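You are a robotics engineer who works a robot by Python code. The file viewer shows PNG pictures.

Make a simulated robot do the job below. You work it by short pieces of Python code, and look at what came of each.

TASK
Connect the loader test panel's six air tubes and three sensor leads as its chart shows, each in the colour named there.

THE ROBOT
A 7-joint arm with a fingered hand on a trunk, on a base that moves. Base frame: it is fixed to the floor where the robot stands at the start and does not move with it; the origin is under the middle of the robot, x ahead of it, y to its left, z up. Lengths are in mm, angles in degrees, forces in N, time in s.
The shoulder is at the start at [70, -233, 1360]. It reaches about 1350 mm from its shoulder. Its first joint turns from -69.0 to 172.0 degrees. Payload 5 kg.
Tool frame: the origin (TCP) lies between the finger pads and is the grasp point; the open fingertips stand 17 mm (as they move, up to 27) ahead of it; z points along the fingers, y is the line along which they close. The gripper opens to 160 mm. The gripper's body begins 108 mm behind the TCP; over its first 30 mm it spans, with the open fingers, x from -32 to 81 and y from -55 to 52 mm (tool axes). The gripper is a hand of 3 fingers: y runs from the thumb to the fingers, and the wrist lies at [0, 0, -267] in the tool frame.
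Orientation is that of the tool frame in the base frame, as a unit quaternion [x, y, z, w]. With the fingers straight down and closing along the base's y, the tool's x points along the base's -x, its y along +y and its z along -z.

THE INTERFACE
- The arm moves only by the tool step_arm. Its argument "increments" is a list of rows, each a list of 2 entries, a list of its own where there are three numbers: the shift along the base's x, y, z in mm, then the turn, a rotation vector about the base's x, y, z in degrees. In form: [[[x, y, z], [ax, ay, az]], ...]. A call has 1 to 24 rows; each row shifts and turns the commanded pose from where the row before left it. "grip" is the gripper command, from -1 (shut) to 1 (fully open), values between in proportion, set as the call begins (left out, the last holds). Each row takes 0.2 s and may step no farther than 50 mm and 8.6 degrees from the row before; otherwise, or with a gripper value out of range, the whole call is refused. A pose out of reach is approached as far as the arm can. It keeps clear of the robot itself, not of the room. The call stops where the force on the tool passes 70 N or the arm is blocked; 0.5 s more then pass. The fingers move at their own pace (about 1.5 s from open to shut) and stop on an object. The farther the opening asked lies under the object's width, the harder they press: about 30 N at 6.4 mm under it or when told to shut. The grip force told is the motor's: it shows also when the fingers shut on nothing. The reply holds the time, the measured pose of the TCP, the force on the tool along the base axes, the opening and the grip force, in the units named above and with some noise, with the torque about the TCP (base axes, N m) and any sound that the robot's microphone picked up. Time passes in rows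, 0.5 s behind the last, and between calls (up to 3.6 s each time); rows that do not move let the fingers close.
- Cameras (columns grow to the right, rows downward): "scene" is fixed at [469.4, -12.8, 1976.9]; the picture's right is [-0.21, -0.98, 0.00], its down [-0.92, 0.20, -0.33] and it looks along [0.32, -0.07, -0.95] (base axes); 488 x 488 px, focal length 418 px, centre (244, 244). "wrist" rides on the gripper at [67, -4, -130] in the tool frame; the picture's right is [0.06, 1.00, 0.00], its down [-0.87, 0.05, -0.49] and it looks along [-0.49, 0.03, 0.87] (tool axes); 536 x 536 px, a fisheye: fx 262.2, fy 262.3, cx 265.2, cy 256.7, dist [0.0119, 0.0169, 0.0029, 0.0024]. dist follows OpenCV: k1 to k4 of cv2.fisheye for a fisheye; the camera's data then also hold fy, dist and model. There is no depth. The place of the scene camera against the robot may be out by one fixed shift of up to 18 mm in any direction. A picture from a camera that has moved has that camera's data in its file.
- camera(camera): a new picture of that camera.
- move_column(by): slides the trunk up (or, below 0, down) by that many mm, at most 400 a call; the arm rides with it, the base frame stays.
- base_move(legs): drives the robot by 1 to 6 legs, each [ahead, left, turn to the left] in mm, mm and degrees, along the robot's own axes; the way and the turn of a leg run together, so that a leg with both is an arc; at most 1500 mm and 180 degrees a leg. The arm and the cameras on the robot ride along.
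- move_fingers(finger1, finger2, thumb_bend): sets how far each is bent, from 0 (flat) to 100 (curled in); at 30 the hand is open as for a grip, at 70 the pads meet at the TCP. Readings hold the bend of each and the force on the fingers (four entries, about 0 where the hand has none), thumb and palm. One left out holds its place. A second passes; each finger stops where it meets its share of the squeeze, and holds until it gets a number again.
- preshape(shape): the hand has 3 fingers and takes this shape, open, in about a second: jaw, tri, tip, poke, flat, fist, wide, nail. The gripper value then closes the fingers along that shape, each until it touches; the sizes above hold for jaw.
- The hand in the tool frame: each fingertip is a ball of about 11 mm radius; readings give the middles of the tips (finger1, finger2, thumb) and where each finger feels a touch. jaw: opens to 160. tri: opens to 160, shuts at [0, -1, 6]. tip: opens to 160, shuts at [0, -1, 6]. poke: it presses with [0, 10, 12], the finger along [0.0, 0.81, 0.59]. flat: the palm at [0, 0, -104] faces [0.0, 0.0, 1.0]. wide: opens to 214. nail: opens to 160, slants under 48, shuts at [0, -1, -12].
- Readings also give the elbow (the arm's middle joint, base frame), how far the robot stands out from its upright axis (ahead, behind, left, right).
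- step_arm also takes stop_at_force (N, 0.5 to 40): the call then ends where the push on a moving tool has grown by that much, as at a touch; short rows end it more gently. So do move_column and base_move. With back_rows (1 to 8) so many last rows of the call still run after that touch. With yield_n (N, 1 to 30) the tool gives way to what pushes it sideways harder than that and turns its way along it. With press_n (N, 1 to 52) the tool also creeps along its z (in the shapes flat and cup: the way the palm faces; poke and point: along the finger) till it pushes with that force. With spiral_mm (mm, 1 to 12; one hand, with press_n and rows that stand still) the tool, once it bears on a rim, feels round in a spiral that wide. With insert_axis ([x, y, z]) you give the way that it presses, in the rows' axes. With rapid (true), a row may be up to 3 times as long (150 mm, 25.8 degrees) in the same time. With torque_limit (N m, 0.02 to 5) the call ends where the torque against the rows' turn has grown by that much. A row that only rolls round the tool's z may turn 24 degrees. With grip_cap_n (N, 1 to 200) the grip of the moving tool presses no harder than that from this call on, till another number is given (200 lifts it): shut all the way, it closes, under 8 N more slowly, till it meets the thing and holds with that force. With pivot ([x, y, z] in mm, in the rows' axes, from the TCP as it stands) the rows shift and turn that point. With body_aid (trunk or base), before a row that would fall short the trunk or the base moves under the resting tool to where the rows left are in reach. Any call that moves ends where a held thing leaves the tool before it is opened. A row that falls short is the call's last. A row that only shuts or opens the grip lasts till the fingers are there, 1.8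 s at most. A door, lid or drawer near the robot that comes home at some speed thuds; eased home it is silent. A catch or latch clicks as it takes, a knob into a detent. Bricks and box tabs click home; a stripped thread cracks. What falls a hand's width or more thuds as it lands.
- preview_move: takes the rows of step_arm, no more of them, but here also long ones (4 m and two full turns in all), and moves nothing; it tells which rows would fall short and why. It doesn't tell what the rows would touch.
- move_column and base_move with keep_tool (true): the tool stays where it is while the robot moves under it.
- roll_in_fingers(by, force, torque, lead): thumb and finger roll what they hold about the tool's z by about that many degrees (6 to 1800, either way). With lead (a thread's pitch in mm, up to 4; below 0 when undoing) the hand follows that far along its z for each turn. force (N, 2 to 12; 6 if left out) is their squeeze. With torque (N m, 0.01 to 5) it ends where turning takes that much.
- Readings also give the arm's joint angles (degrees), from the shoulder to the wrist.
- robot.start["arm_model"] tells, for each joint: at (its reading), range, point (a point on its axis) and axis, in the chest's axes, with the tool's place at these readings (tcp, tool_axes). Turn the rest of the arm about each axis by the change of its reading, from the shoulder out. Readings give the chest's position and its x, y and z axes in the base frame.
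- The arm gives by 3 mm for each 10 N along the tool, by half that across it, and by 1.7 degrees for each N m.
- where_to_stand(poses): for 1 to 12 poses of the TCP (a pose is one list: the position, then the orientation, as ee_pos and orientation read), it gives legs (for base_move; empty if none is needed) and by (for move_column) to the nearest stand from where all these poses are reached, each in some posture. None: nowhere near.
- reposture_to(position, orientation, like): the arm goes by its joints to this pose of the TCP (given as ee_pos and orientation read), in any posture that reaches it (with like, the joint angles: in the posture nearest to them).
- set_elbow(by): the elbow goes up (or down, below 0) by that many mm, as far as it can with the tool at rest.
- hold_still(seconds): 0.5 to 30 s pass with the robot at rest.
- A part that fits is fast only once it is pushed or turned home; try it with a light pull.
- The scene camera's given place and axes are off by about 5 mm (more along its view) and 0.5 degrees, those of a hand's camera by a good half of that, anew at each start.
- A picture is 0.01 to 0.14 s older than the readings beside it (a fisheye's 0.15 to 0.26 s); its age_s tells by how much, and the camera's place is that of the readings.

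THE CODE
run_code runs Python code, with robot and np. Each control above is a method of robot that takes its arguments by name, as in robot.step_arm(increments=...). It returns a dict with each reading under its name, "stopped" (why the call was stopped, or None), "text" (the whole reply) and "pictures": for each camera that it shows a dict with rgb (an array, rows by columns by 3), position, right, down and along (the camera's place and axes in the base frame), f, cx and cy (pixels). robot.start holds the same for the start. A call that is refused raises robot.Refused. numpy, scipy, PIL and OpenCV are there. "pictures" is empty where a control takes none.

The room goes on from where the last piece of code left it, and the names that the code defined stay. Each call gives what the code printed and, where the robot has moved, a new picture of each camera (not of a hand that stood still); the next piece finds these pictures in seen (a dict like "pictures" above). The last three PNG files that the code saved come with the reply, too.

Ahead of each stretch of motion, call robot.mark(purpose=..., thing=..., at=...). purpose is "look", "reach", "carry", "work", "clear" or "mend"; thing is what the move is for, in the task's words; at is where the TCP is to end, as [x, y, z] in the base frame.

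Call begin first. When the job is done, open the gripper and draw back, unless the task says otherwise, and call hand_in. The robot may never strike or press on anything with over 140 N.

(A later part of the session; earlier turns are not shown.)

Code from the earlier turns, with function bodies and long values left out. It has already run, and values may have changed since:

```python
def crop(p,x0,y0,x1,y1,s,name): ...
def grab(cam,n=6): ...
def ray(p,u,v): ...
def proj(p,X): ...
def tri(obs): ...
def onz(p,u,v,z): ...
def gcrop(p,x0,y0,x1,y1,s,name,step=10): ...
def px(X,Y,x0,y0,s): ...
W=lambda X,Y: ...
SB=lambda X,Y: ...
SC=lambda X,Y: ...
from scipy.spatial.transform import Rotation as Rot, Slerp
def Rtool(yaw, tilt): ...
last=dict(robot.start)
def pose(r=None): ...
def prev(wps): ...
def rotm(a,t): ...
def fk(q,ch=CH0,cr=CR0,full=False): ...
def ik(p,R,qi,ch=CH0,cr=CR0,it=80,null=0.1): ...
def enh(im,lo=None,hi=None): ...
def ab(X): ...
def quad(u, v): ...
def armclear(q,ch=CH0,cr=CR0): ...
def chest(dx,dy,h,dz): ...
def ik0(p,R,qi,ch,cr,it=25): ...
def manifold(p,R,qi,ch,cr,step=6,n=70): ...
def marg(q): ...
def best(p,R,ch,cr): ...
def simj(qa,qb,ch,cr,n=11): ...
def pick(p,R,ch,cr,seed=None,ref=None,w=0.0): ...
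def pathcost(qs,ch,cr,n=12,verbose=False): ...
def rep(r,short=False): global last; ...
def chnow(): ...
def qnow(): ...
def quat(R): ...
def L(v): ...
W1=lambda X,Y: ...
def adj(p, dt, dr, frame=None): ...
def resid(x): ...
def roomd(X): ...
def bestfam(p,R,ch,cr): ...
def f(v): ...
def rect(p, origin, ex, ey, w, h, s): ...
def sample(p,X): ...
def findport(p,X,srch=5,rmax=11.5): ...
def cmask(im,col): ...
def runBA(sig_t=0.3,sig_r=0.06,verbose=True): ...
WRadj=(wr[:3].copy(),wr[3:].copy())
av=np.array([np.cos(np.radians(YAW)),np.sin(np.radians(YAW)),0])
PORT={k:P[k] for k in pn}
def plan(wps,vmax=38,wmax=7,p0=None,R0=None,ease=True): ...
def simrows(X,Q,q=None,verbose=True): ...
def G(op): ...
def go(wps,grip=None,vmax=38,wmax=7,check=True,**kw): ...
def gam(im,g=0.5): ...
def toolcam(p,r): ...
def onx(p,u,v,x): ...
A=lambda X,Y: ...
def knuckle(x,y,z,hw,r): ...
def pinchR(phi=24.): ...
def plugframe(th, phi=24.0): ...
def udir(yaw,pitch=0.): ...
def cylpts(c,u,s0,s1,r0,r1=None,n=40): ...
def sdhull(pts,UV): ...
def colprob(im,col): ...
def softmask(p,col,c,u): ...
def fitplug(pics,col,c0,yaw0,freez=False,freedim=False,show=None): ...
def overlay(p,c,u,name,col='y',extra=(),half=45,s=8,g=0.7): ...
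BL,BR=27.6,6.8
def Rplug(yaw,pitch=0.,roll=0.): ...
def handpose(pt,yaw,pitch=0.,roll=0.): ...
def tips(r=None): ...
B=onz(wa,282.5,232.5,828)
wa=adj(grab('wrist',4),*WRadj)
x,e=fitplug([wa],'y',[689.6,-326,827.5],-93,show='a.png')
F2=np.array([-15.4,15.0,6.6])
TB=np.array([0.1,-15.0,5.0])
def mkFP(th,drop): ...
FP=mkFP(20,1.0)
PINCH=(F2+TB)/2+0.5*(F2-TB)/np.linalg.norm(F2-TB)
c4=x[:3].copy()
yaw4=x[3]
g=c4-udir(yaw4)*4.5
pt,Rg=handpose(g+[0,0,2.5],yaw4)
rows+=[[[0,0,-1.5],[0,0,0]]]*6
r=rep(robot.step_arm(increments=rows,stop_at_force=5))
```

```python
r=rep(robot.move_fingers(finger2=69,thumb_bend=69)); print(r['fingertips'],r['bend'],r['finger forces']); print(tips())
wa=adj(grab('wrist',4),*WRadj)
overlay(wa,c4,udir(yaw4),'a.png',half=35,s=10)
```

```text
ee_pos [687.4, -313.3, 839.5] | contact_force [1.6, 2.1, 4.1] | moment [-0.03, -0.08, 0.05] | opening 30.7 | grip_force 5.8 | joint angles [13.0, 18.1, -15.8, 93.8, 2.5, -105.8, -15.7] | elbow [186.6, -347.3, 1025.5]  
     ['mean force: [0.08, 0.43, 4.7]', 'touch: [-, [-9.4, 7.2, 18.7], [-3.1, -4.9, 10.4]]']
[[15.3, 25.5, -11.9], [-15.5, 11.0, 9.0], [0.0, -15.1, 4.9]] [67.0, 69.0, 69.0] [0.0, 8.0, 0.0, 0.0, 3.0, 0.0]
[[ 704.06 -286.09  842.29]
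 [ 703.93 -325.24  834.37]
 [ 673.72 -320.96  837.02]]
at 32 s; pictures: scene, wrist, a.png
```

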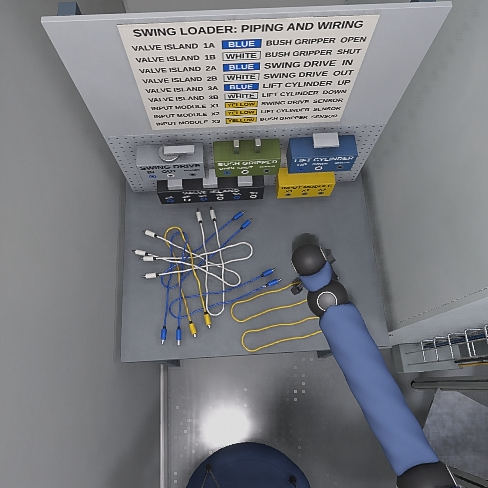

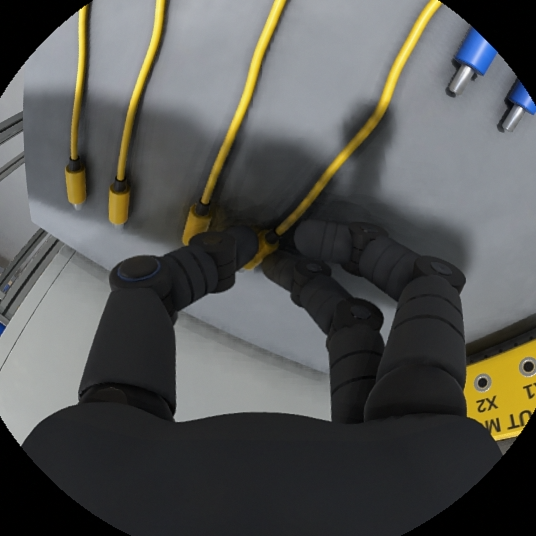

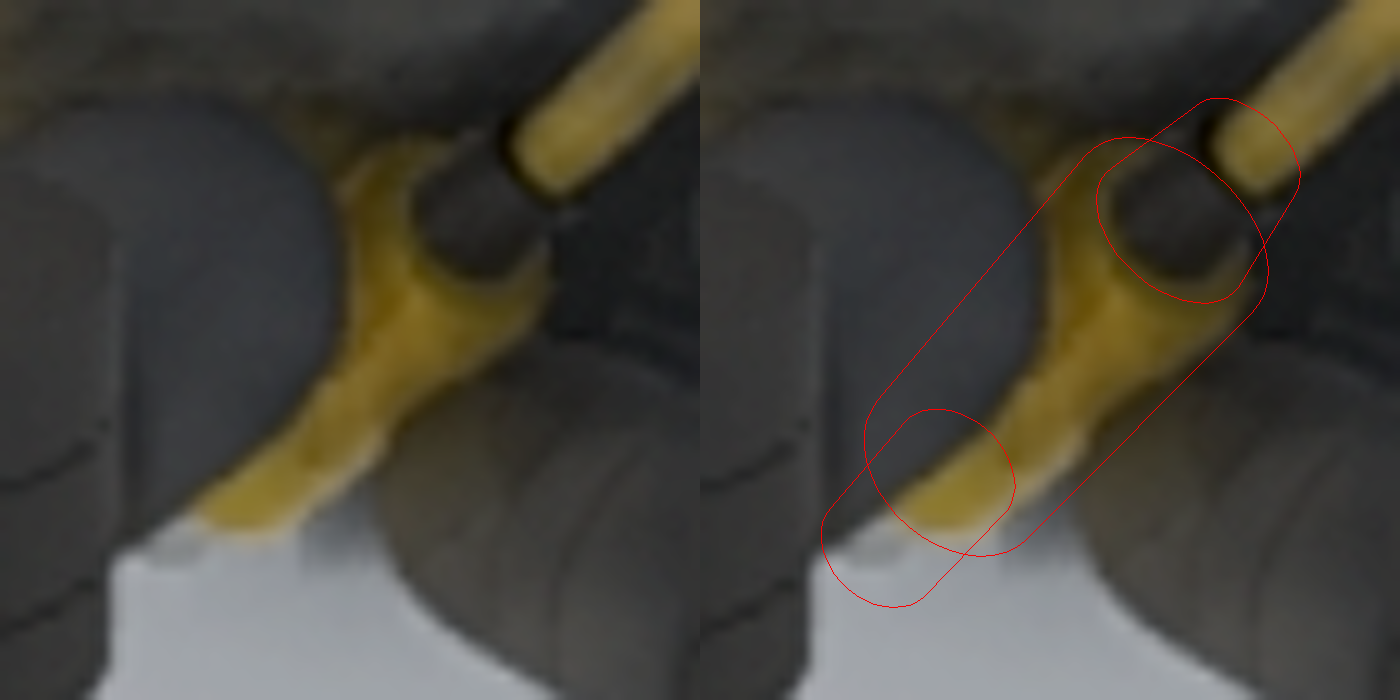

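```python
def fs(r): print('   tips',r['fingertips'],r['bend'],'ff',r['finger forces'],'dist %.1f'%np.linalg.norm(np.subtract(r['fingertips'][1],r['fingertips'][2])))
r=rep(robot.move_fingers(thumb_bend=70.5)); fs(r); print(tips())
robot.mark(purpose='carry',thing='yellow sensor lead plug',at=L(PORT['X3']-av*20))
r=rep(robot.step_arm(increments=[[[0,0,4],[0,0,0]],[[0,0,8],[0,0,0]],[[0,0,8],[0,0,0]]])); fs(r); print(tips())
wa=adj(grab('wrist',4),*WRadj)
p,R=pose(); gcrop(gam(wa['rgb'],0.6),220,200,320,300,10,'a.png',10)
```

```text
ee_pos [687.5, -313.4, 839.4] | contact_force [-0.2, 1.9, 6.7] | moment [-0.05, 0.0, 0.0] | opening 29.4 | grip_force 5.3 | joint angles [13.0, 18.1, -15.8, 93.8, 2.5, -105.9, -15.7] | elbow [186.6, -347.3, 1025.5]  
     ['mean force: [-0.92, 0.86, 7.41]', 'touch: [-, [-8.9, 5.1, 14.1], [-2.4, -5.5, 9.0]]']
   tips [[15.3, 25.5, -11.9], [-15.2, 9.8, 8.8], [-0.2, -13.1, 3.5]] [67.0, 69.0, 68.0] ff [0.1, 3.5, 0.0, 0.0, 6.4, 0.0] dist 27.9
[[ 704.18 -286.19  842.12]
 [ 702.8  -325.5   834.5 ]
 [ 675.7  -319.95  838.05]]
ee_pos [687.2, -314.1, 851.8] | contact_force [0.0, 0.3, -1.1] | moment [0.0, -0.02, -0.04] | opening 30.0 | grip_force 0.1 | joint angles [13.2, 18.1, -15.4, 95.1, 2.4, -107.5, -15.9] | elbow [189.5, -349.1, 1024.4] | STOP stopped in row 3: the held thing left the tool; the commanded pose is now the measured one
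     ["joints allow a turn about the tool's z of: [220.0, -190.0]", 'stopped in row 3: the held thing left the tool; the commanded pose is now the measured one']
   tips [[15.3, 25.5, -11.9], [-14.7, 7.3, 8.0], [-0.2, -12.7, 5.4]] [67.0, 71.0, 70.0] ff [0.1, 0.0, 0.1, 0.0, 0.0, 0.0] dist 24.8
[[ 703.87 -286.89  854.59]
 [ 700.03 -326.48  847.84]
 [ 675.78 -321.15  848.59]]
at 35 s; pictures: scene, wrist, a.png
```

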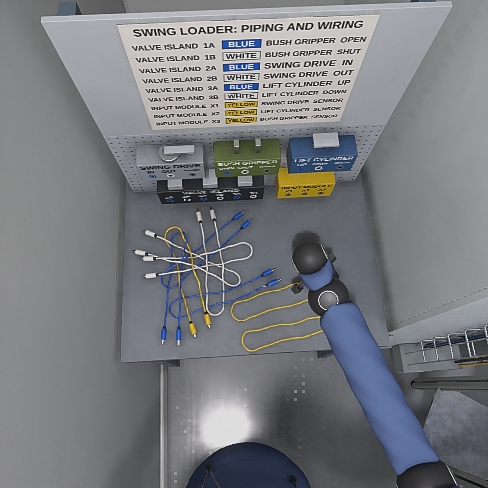

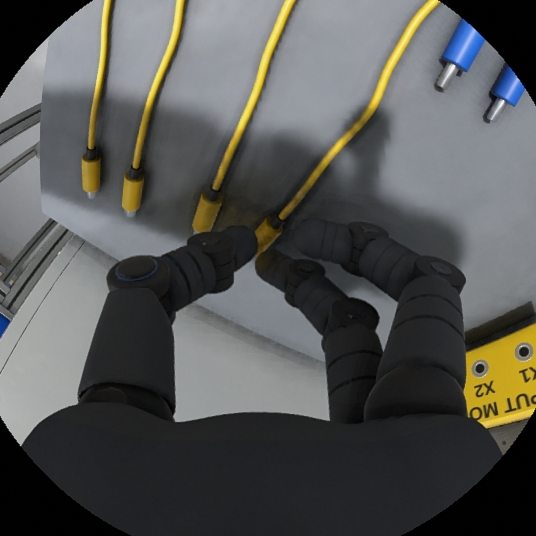

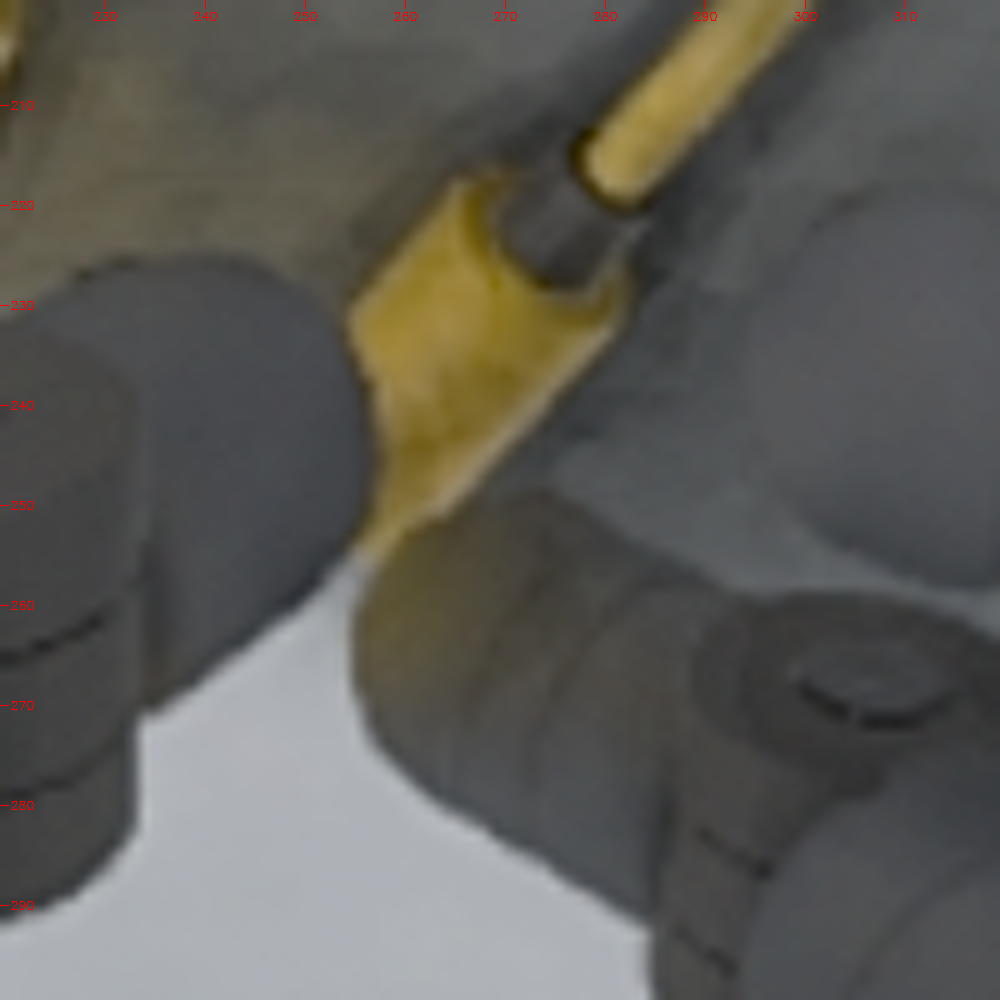

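```python
robot.mark(purpose='mend',thing='yellow sensor lead plug',at=L(pose()[0]+[0,0,15]))
r=rep(robot.step_arm(increments=[[[0,0,8],[0,0,0]],[[0,0,7],[0,0,0]]]))
r=rep(robot.move_fingers(finger1=92,finger2=78,thumb_bend=54)); fs(r)
wa=adj(grab('wrist',4),*WRadj)
gcrop(gam(wa['rgb'],0.55),60,190,490,430,3.4,'a.png',20)
```

```text
ee_pos [687.2, -314.3, 865.8] | contact_force [0.3, 0.1, -0.3] | moment [0.02, -0.02, 0.02] | opening 29.8 | grip_force 0.0 | joint angles [13.4, 18.2, -15.0, 96.3, 2.2, -108.9, -16.3] | elbow [188.2, -349.9, 1024.1]  
     ["joints allow a turn about the tool's z of: [220.0, -190.0]"]
ee_pos [687.1, -314.3, 865.8] | contact_force [-0.2, 0.6, -0.6] | moment [0.02, 0.01, 0.01] | opening 30.5 | grip_force 0.0 | joint angles [13.4, 18.2, -15.0, 96.3, 2.2, -108.9, -16.3] | elbow [188.2, -349.9, 1024.1]  
     ['mean force: [-0.33, -0.01, 0.12]']
   tips [[15.3, -9.7, -26.8], [-14.7, -6.3, -6.1], [0.2, -41.0, 3.4]] [85.0, 78.0, 40.0] ff [0.0, 0.0, 0.0, 0.0, 0.0, 0.0] dist 38.9
at 37 s; pictures: scene, wrist, a.png
```

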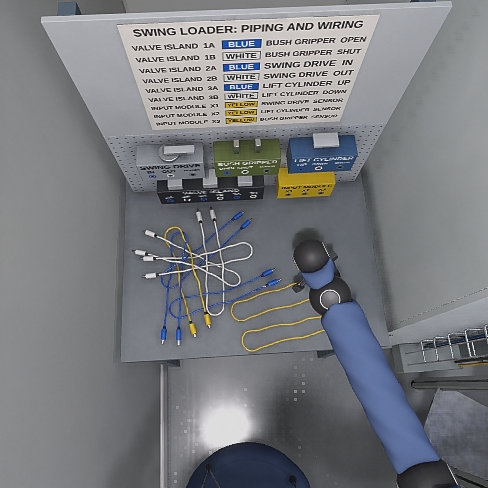

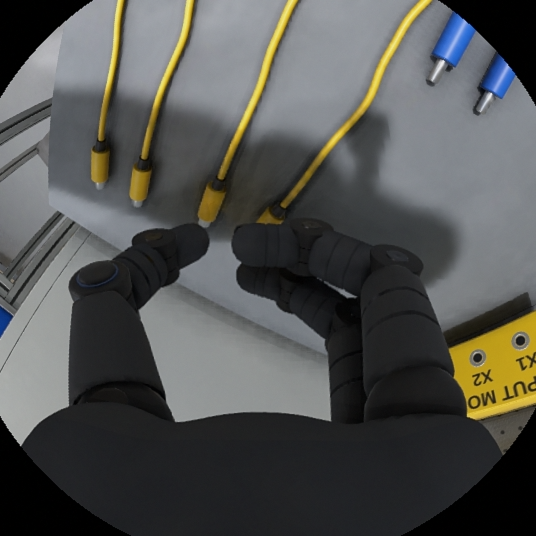

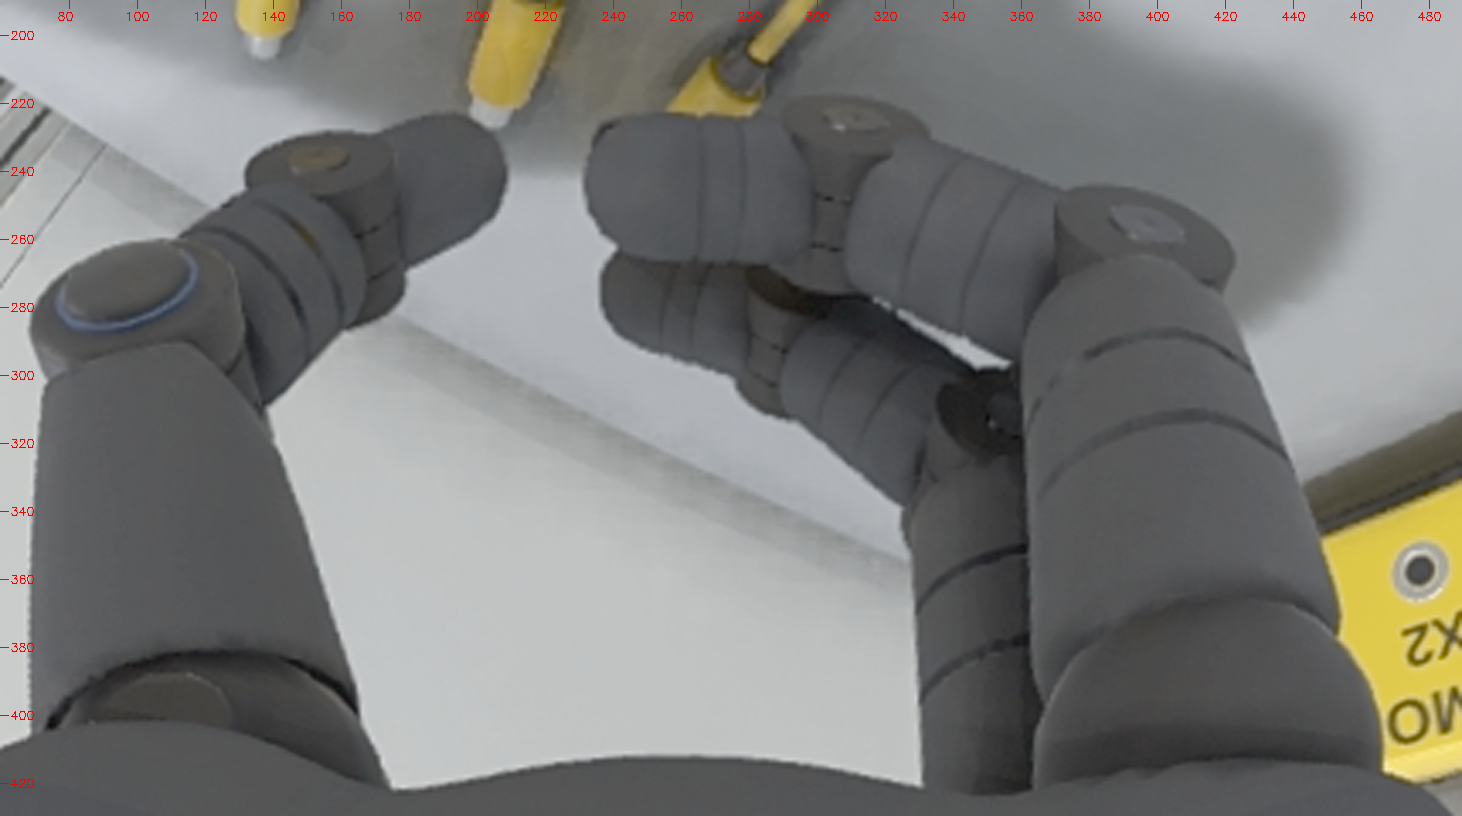

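```python
r=rep(robot.step_arm(increments=[[[0,0,0],[0,0,0]]],grip=G(14))); fs(r); print(r['shape'])
r=rep(robot.move_fingers(finger2=74.5,thumb_bend=58.5)); fs(r)
wa=adj(grab('wrist',4),*WRadj)
gcrop(gam(wa['rgb'],0.55),60,190,490,430,3.4,'a.png',20)
```

```text
ee_pos [687.2, -314.3, 865.8] | contact_force [0.4, 0.2, -0.2] | moment [-0.02, 0.03, -0.02] | opening 13.5 | grip_force 0.0 | joint angles [13.4, 18.2, -15.0, 96.3, 2.2, -108.9, -16.3] | elbow [188.2, -349.9, 1024.1]  
     ['mean force: [0.38, 0.07, 0.05]', "joints allow a turn about the tool's z of: [220.0, -190.0]"]
   tips [[14.9, 17.8, -12.2], [-14.9, 16.5, -11.9], [-0.5, -19.2, -12.6]] [72.0, 72.0, 57.0] ff [0.0, 0.0, 0.1, 0.1, 0.0, 0.0] dist 38.5
nail
ee_pos [687.1, -314.3, 865.7] | contact_force [0.1, 0.3, -0.3] | moment [0.0, 0.03, -0.01] | opening 31.0 | grip_force 0.1 | joint angles [13.4, 18.2, -15.0, 96.3, 2.2, -108.9, -16.3] | elbow [188.2, -349.9, 1024.1]  
     ['mean force: [-0.2, 0.17, -0.04]']
   tips [[14.9, 17.8, -12.2], [-15.8, -1.3, -2.4], [0.0, -25.3, -4.1]] [72.0, 76.0, 59.0] ff [0.1, 0.0, 0.0, 0.0, 0.0, 0.0] dist 28.8
at 39 s; pictures: scene, wrist, a.png
```

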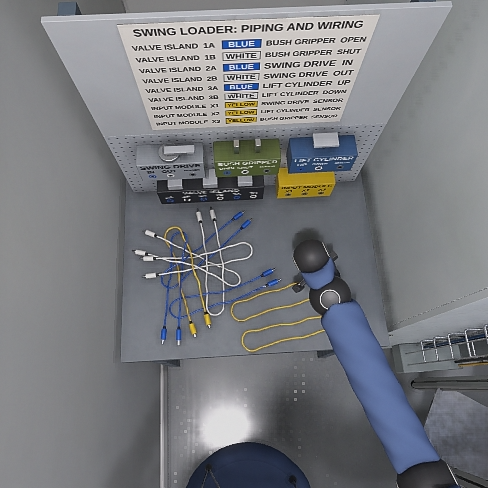

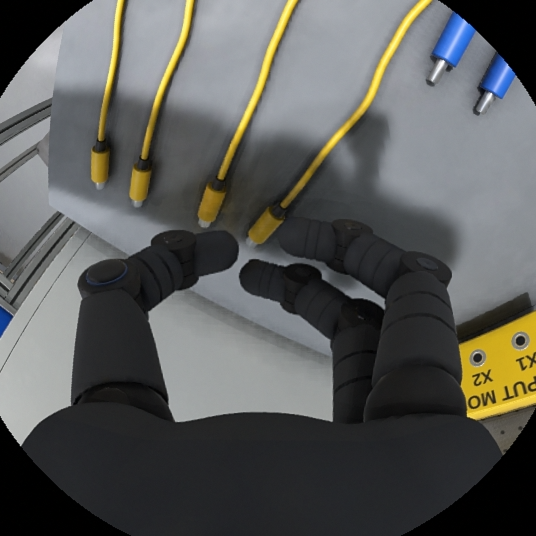

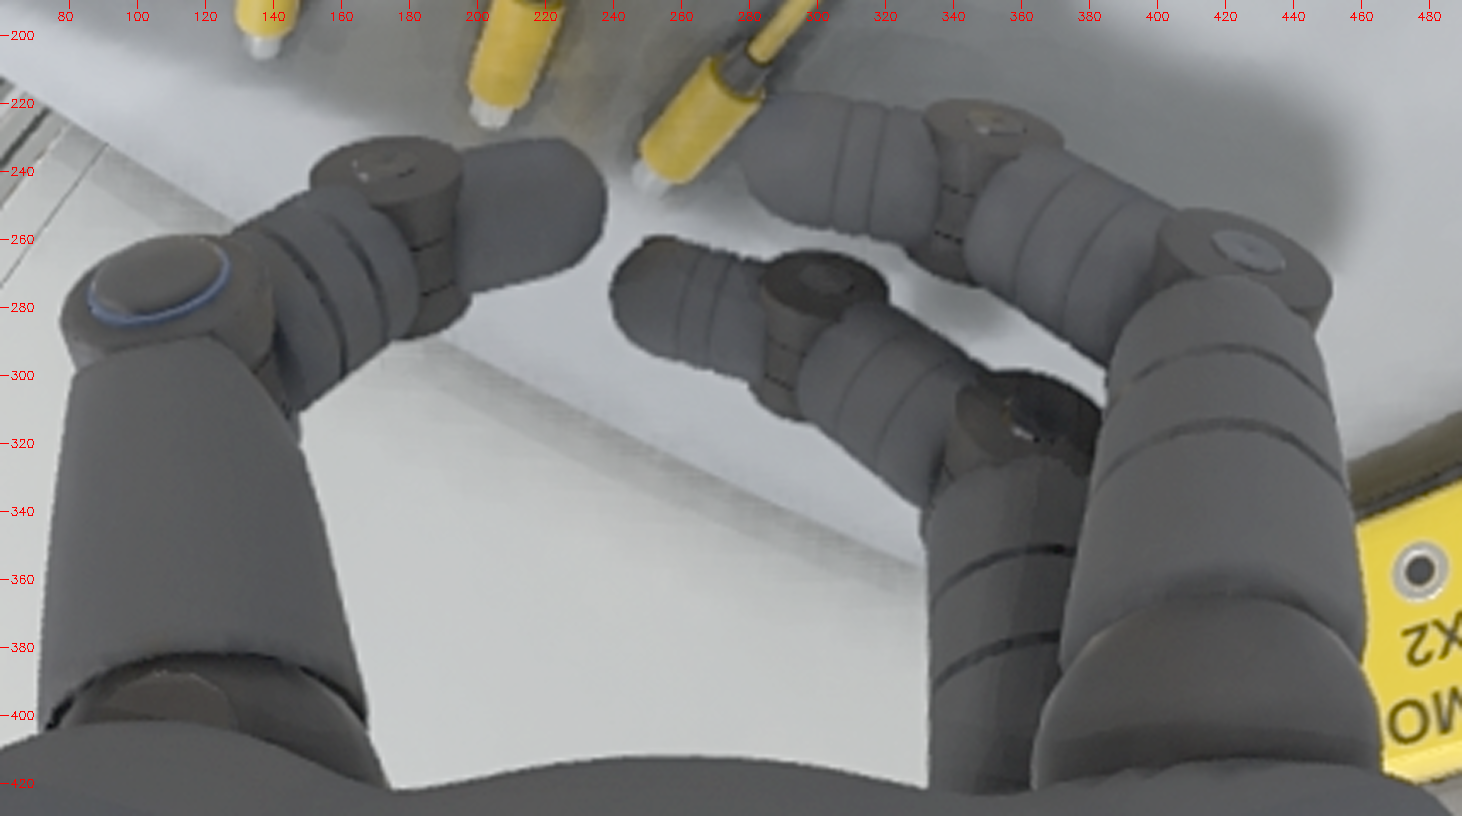

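```python
r=rep(robot.move_fingers(thumb_bend=58)); fs(r)
wa=adj(grab('wrist',4),*WRadj)
gcrop(gam(wa['rgb'],0.55),140,200,400,340,5.5,'a.png',10)
tc=toolcam(wa,last)
for t in last['fingertips']: print(proj(tc,t))
x,e=fitplug([wa],'y',c4,yaw4,show='b.png'); print(x,e)
```

```text
ee_pos [687.1, -314.3, 865.8] | contact_force [0.3, -0.3, -0.5] | moment [-0.06, -0.01, -0.02] | opening 33.2 | grip_force 0.1 | joint angles [13.4, 18.2, -15.0, 96.3, 2.2, -108.9, -16.3] | elbow [188.2, -349.9, 1024.1]  
     ['mean force: [-0.07, 0.17, 0.18]']
   tips [[14.9, 17.8, -12.2], [-15.0, 1.4, -0.9], [-0.3, -26.6, -3.6]] [72.0, 74.0, 59.0] ff [0.1, 0.0, 0.1, 0.0, 0.1, 0.1] dist 31.7
[298.02 235.46]
[262.31 271.44]
[214.23 249.18]
[ 690.58 -329.06  827.5   -94.08   27.6     6.8 ] 0.07384942650187323
at 40 s; pictures: scene, wrist, a.png, b.png
```

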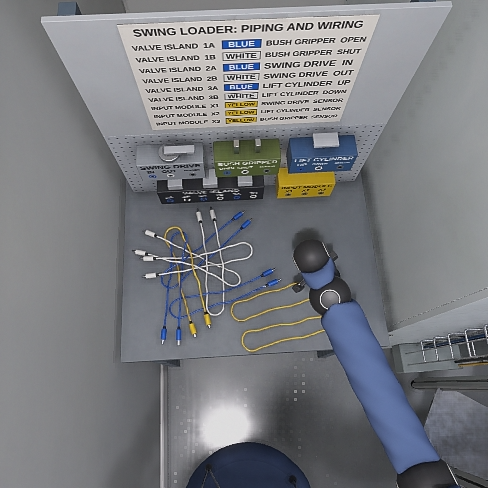

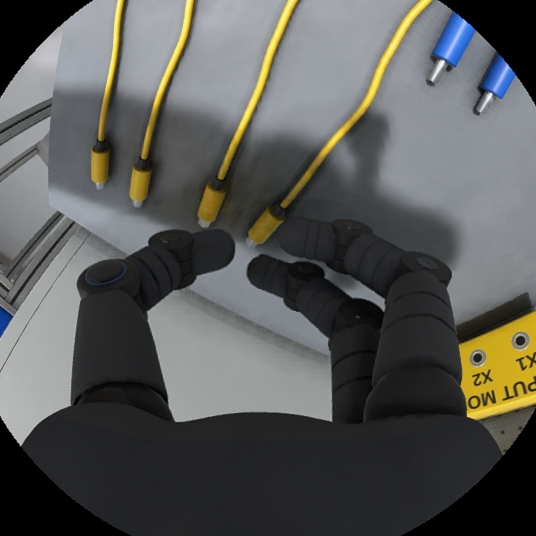

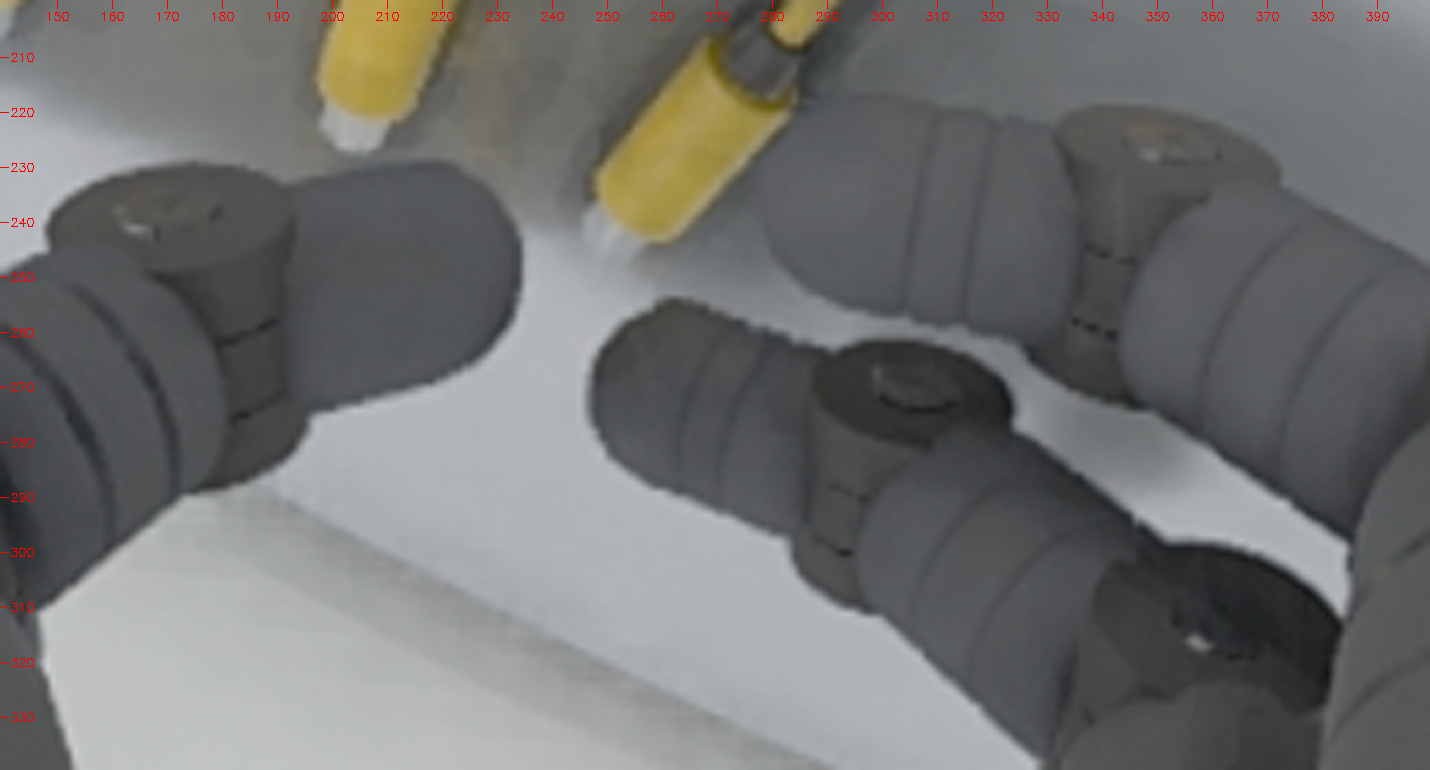

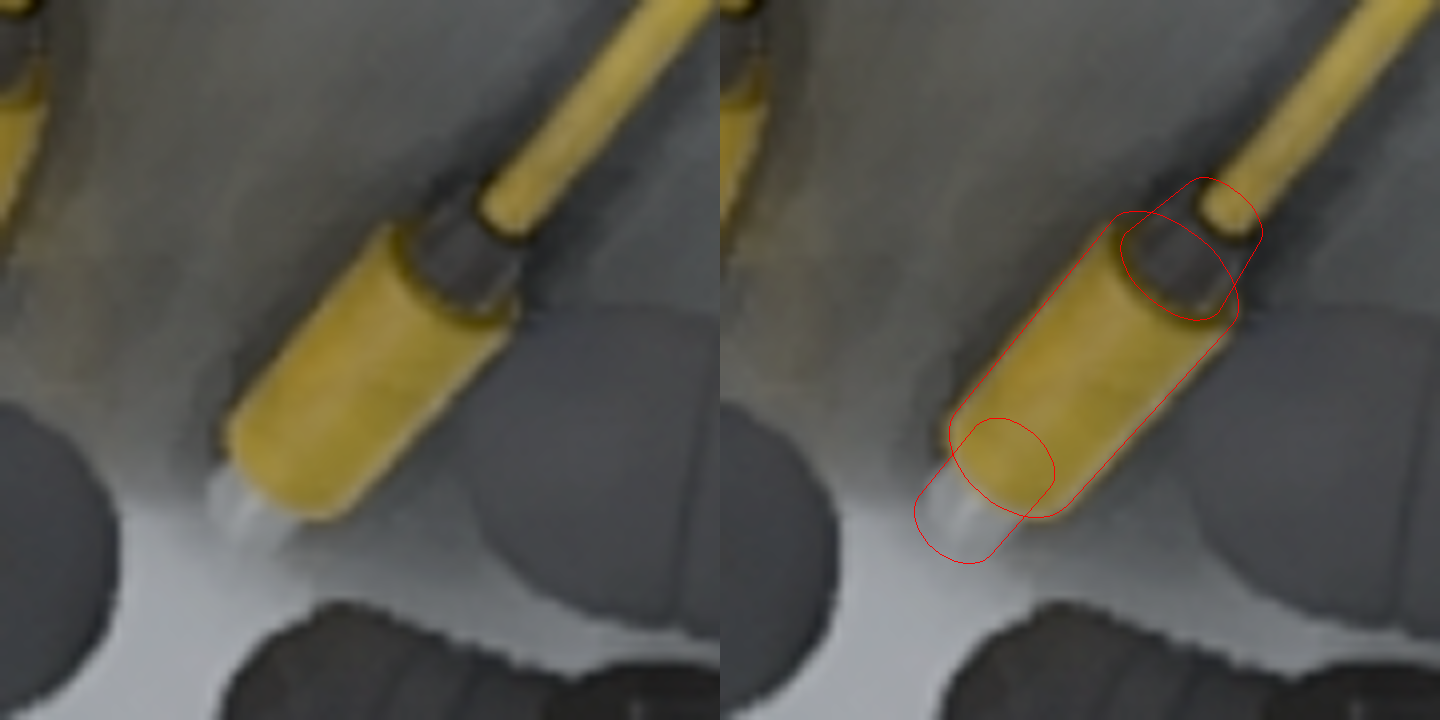

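```python
r=rep(robot.move_fingers(thumb_bend=56)); fs(r)
wa=adj(grab('wrist',4),*WRadj)
gcrop(gam(wa['rgb'],0.55),80,200,440,340,4,'a.png',10)
tc=toolcam(wa,last)
for t in last['fingertips']: print(proj(tc,t))
```

```text
ee_pos [687.1, -314.3, 865.8] | contact_force [0.4, 0.4, 0.5] | moment [0.0, 0.01, -0.02] | opening 34.8 | grip_force 0.0 | joint angles [13.4, 18.2, -15.0, 96.3, 2.2, -108.9, -16.3] | elbow [188.2, -349.9, 1024.1]  
     ['mean force: [0.12, 0.08, 0.37]']
   tips [[14.9, 17.8, -12.2], [-15.0, 1.4, -0.9], [0.5, -29.1, -2.3]] [72.0, 74.0, 58.0] ff [0.0, 0.0, 0.0, 0.1, 0.1, 0.0] dist 34.2
[297.96 235.73]
[262.16 271.52]
[210.2  246.57]
at 41 s; pictures: scene, wrist, a.png
```

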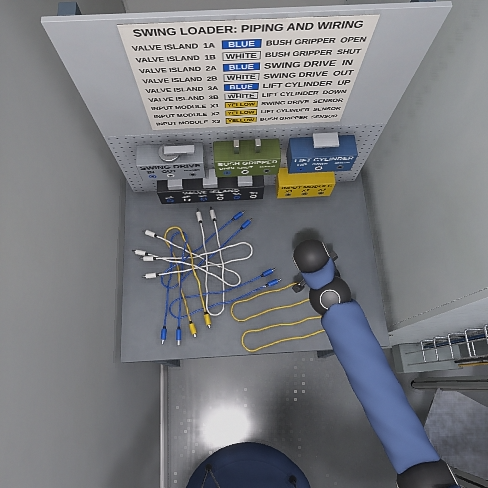

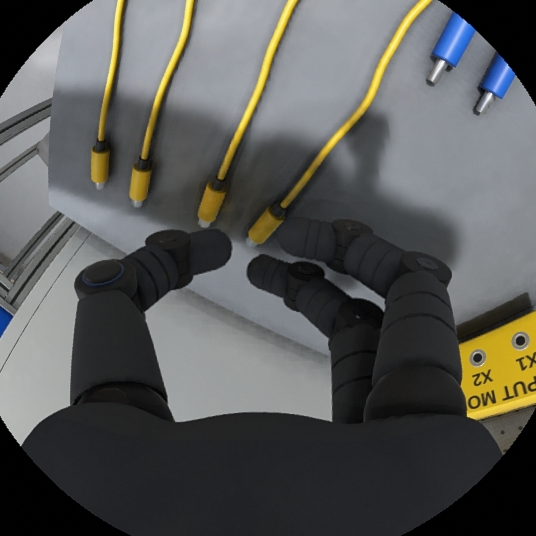

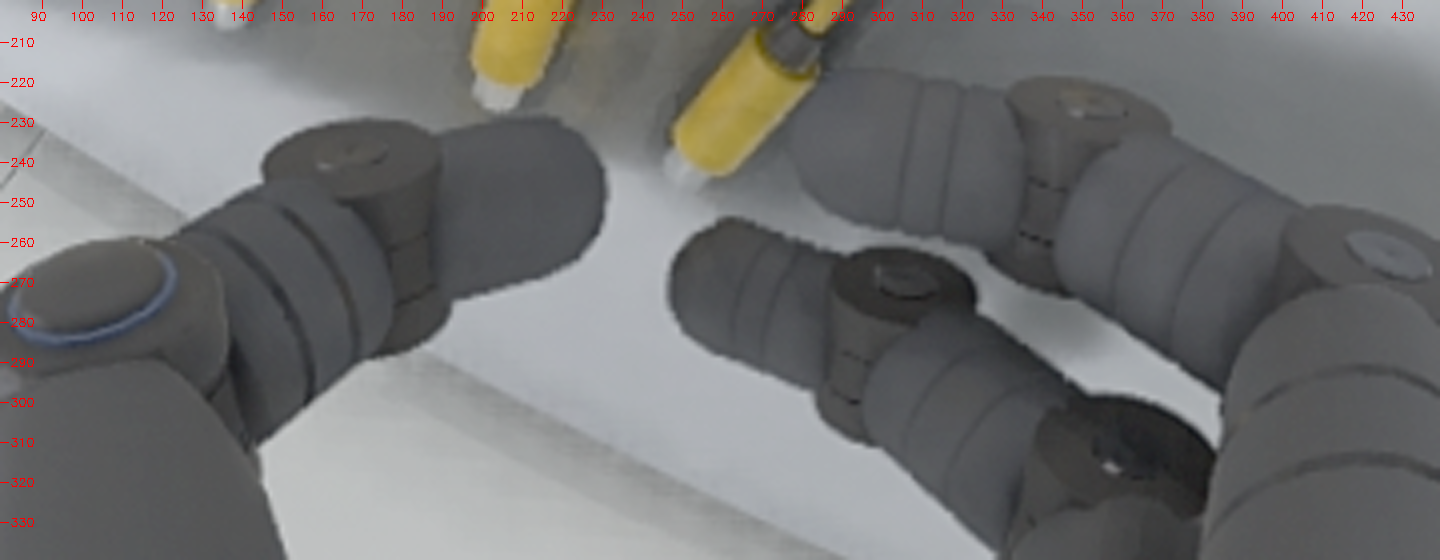

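```python
r=rep(robot.move_fingers(thumb_bend=49)); fs(r)
wa=adj(grab('wrist',2),*WRadj); gcrop(gam(wa['rgb'],0.55),60,200,420,340,4,'a.png',10)
r=rep(robot.move_fingers(thumb_bend=58.5)); fs(r)
wa=adj(grab('wrist',2),*WRadj); gcrop(gam(wa['rgb'],0.55),60,200,420,340,4,'b.png',10)
```

```text
ee_pos [687.1, -314.3, 865.7] | contact_force [-0.5, -0.7, -0.8] | moment [0.04, 0.01, -0.01] | opening 47.6 | grip_force 0.1 | joint angles [13.4, 18.2, -15.0, 96.3, 2.2, -108.9, -16.3] | elbow [188.2, -349.9, 1024.1]  
     ['mean force: [-0.08, -0.06, -0.07]']
   tips [[14.9, 17.8, -12.2], [-15.0, 1.4, -0.9], [0.5, -41.5, -0.4]] [72.0, 74.0, 44.0] ff [0.1, 0.0, 0.0, 0.0, 0.1, 0.0] dist 45.6
ee_pos [687.2, -314.3, 865.8] | contact_force [-0.2, 0.1, 0.2] | moment [-0.01, 0.01, 0.0] | opening 33.1 | grip_force 0.1 | joint angles [13.4, 18.2, -15.0, 96.3, 2.2, -108.9, -16.3] | elbow [188.2, -349.9, 1024.1]  
     ['mean force: [-0.23, -0.02, 0.09]']
   tips [[14.9, 17.8, -12.2], [-15.0, 1.4, -0.9], [-0.4, -26.8, -1.5]] [72.0, 74.0, 60.0] ff [0.1, 0.0, 0.0, 0.0, 0.0, 0.1] dist 31.8
at 43 s; pictures: scene, wrist, a.png, b.png
```

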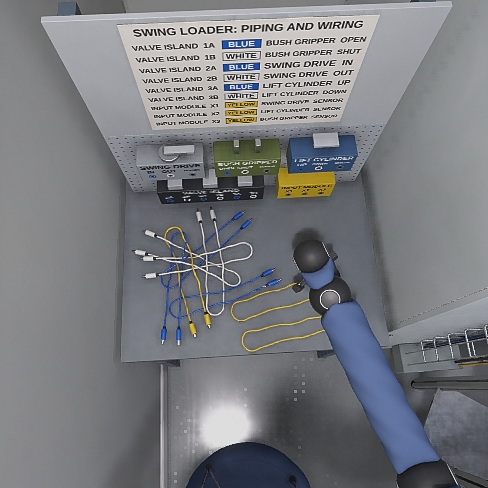

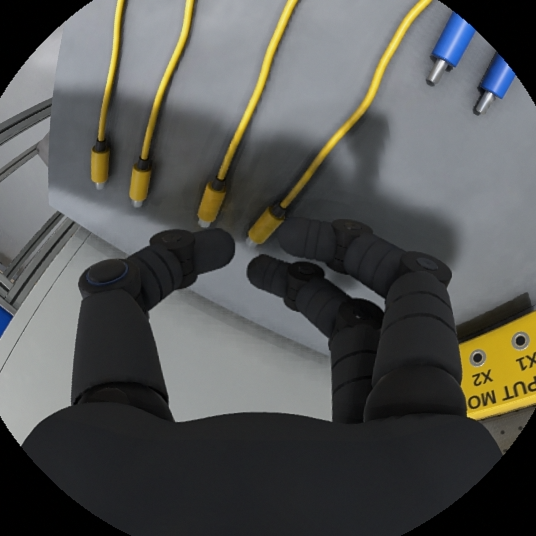

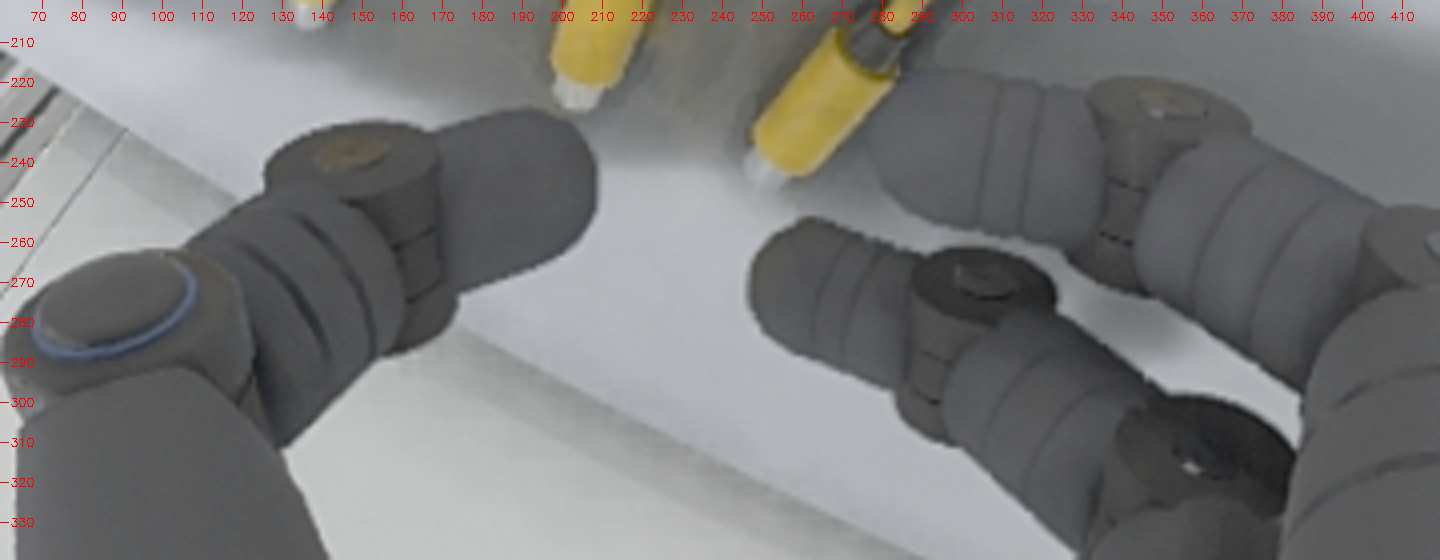

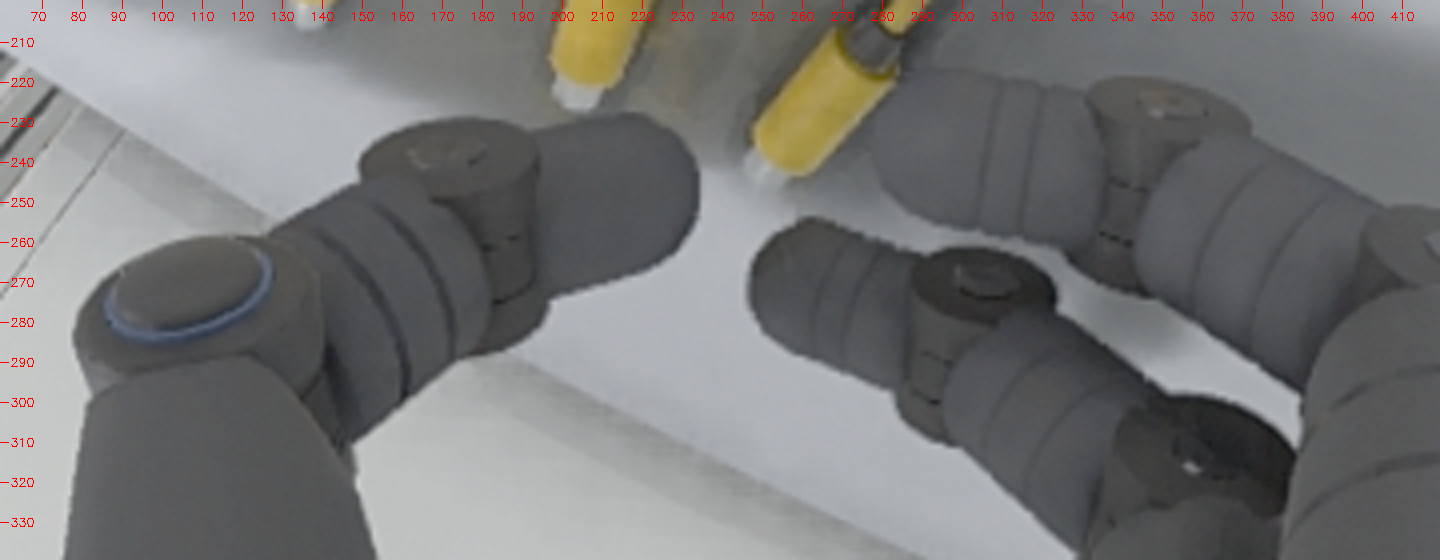

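```python
r=rep(robot.move_fingers(thumb_bend=30)); fs(r)
r=rep(robot.move_fingers(thumb_bend=58.5)); fs(r)
wa=adj(grab('wrist',2),*WRadj); gcrop(gam(wa['rgb'],0.55),60,200,420,340,4,'b.png',10)
```

```text
ee_pos [687.1, -314.3, 865.7] | contact_force [0.2, -0.4, 0.6] | moment [0.01, 0.01, -0.02] | opening 80.2 | grip_force 0.1 | joint angles [13.4, 18.2, -15.0, 96.3, 2.2, -108.9, -16.3] | elbow [188.2, -349.9, 1024.1]  
     ['mean force: [0.02, -0.06, 0.09]']
   tips [[14.9, 17.8, -12.2], [-15.0, 1.4, -0.9], [0.1, -73.9, 9.2]] [72.0, 74.0, 37.0] ff [0.1, 0.1, 0.1, 0.0, 0.1, 0.0] dist 77.5
ee_pos [687.1, -314.3, 865.8] | contact_force [-0.2, 0.5, 0.1] | moment [0.03, 0.0, 0.02] | opening 43.5 | grip_force 0.1 | joint angles [13.4, 18.2, -15.0, 96.3, 2.2, -108.9, -16.3] | elbow [188.2, -349.9, 1024.1]  
     ['mean force: [0.04, -0.02, -0.24]']
   tips [[14.9, 17.8, -12.2], [-15.0, 1.4, -0.9], [-0.1, -35.9, 5.3]] [72.0, 74.0, 58.0] ff [0.1, 0.1, 0.0, 0.0, 0.0, 0.1] dist 40.6
at 46 s; pictures: scene, wrist, b.png
```

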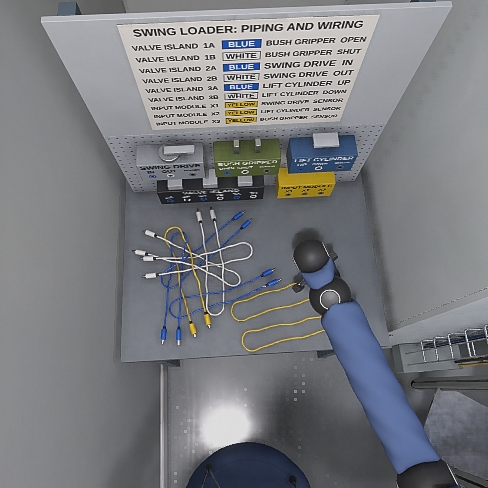

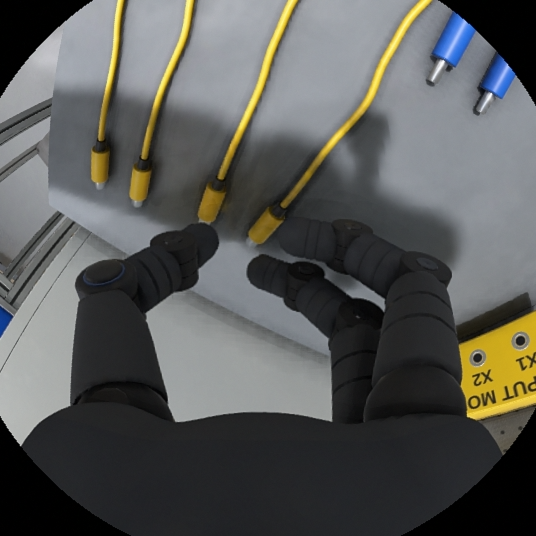

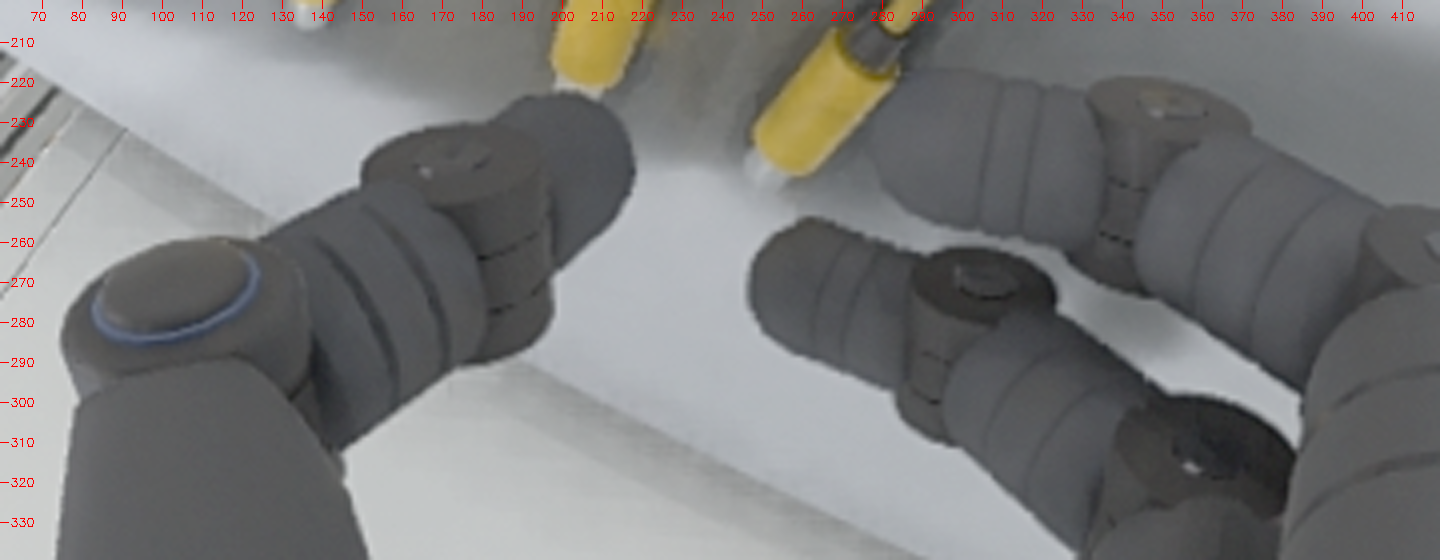

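```python
tc=toolcam(wa,last)
print('f2 DIP',onx(tc,306,270,-2),'thumb DIP',onx(tc,173,239,14),'PIP',onx(tc,104,276,16),'f1 DIP',onx(tc,352,226,28))
def design(B,nail_dir=12.,rB=16.4,rT=16.8,gap=0.3,verbose=True):
    B=np.array(B,float); a=np.radians(nail_dir); N=B+np.array([6.6,-13.3*np.sin(a),13.3*np.cos(a)])
    def geo(yT):
        T=np.array([0,yT,5.0]); u=np.cross(N-B,T-B); u/=-np.linalg.norm(u)*np.sign(u[0])
        e1=(N-B)/np.linalg.norm(N-B); e2=(T-B)-e1*((T-B)@e1); e2/=np.linalg.norm(e2); dn=np.linalg.norm(N-B)
        xx=(rB**2-BR**2+dn**2)/(2*dn); C=B+e1*xx+e2*np.sqrt(rB**2-xx**2)
        return T,u,C
    from scipy.optimize import brentq
    yT=brentq(lambda y:np.linalg.norm(geo(y)[0]-geo(y)[2])-rT,-45,B[1]-12)
    T,u,C=geo(yT); NT=T+np.array([7.2,-3.5,14.2])
    n0=np.array([0,1.,0]); n0-=u*(n0@u); n0/=np.linalg.norm(n0); F0=np.array([u,n0,np.cross(u,n0)]).T
    Fr=lambda r:F0@Rot.from_euler('x',r,degrees=True).as_matrix()
    ro=brentq(lambda r:(Fr(r).T@(NT-C))[2]+BR-gap,-50,50); F=Fr(ro)
    if verbose:
        print('yT',yT,'u',u,'down',-F[:,2],'C',C)
        for k,v in dict(B=B,N=N,T=T,NT=NT,f1=[14.9,17.8,-12.2],f1nail=[21.5,11.5,-0.5],f1dip=[28,40,-26],f2dip=[-2,22.5,-19],f2dipf=[-28,22.5,-19],Tdipf=[-14,-33,-22],Tpipf=[-16,-54,-57],body=[-32,-50,-108],block=[-50,-10,-135],cam=[69,-3,-131]).items():
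            w=F.T@(np.array(v)-C); print('  ',k,w,'elev %.0f'%np.degrees(np.arctan2(w[2],abs(w[1]))))
    return F,C,yT
F,C,yT=design([-15,1.4,-0.9])
```

```text
f2 DIP [ -2.    23.68 -17.49] thumb DIP [ 14.   -43.75 -22.02] PIP [ 16.   -60.64 -59.9 ] f1 DIP [ 28.    39.81 -25.94]
yT -22.23010822791561 u [-0.83 -0.45  0.33] down [0.22 0.28 0.93] C [-6.12 -7.33  9.77]
   B [-0.   13.42  9.43] elev 35
   N [-0.    5.9  -3.37] elev -30
   T [  0.   -15.11   7.34] elev 26
   NT [  0.22 -23.72  -6.5 ] elev -15
   f1 [-35.92  13.66   8.9 ] elev 33
   f1nail [-34.77   3.32  -1.68] elev -27
   f1dip [-61.26  27.73  12.71] elev 25
   f2dip [-26.18  27.2   17.59] elev 33
   f2dipf [-4.53 40.46 23.21] elev 30
   Tdipf [  7.63 -13.38  38.64] elev 71
   Tpipf [  7.21 -25.35  77.72] elev 72
   body [  2.05  -6.74 127.72] elev 87
   block [ -9.68  40.14 145.56] elev 75
   cam [-110.57  -15.16  114.12] elev 82
at 46 s; pictures: none, as the robot has not moved
```

```python
FP,PINCH=F,C
ZG=827.0; SG=4.5
c4=np.array([690.6,-328.5,ZG]); yaw4=-93.8
def lat(yaw): return udir(yaw+90)
g=c4-udir(yaw4)*SG+lat(yaw4)*3
robot.mark(purpose='mend',thing='yellow sensor lead plug',at=L(handpose(g,yaw4)[0]))
r=go([handpose(g+[0,0,13],yaw4)],vmax=15,wmax=4)
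p,R=pose(); pt,Rg=handpose(g,yaw4)
rows,X,Q=plan([(pt,Rg)],vmax=4,wmax=3,ease=False)
r=rep(robot.step_arm(increments=rows,stop_at_force=2.5)); fs(r); p,R=pose(); print('seat',p+R@PINCH,g)
wa=adj(grab('wrist',2),*WRadj); overlay(wa,c4,udir(yaw4),'a.png',half=40,s=9)
```

```text
sim end q [  18.   15.  -13.   86.    1. -113.  -21.] min margin 2 min clear 143 rows 5
ee_pos [700.3, -313.8, 847.8] | contact_force [-0.1, 0.3, -0.2] | moment [-0.02, 0.02, 0.0] | opening 43.4 | grip_force 0.1 | joint angles [17.8, 15.0, -13.2, 87.3, 0.9, -113.6, -20.1] | elbow [232.6, -318.6, 1030.2]  
     ["joints allow a turn about the tool's z of: [210.0, -170.0]"]
ee_pos [699.7, -313.2, 830.9] | contact_force [-0.1, 0.8, -0.5] | moment [0.0, 0.01, -0.02] | opening 43.4 | grip_force 0.0 | joint angles [17.6, 14.7, -13.3, 85.8, 1.0, -112.1, -19.8] | elbow [228.4, -315.4, 1035.2]  
     ["joints allow a turn about the tool's z of: [220.0, -180.0]"]
   tips [[14.9, 17.8, -12.2], [-15.0, 1.4, -0.9], [-0.1, -35.9, 5.3]] [72.0, 74.0, 58.0] ff [0.0, 0.0, 0.0, 0.1, 0.1, 0.1] dist 40.6
seat [ 694.48 -324.43  825.14] [ 693.89 -324.21  827.  ]
at 48 s; pictures: scene, wrist, a.png
```

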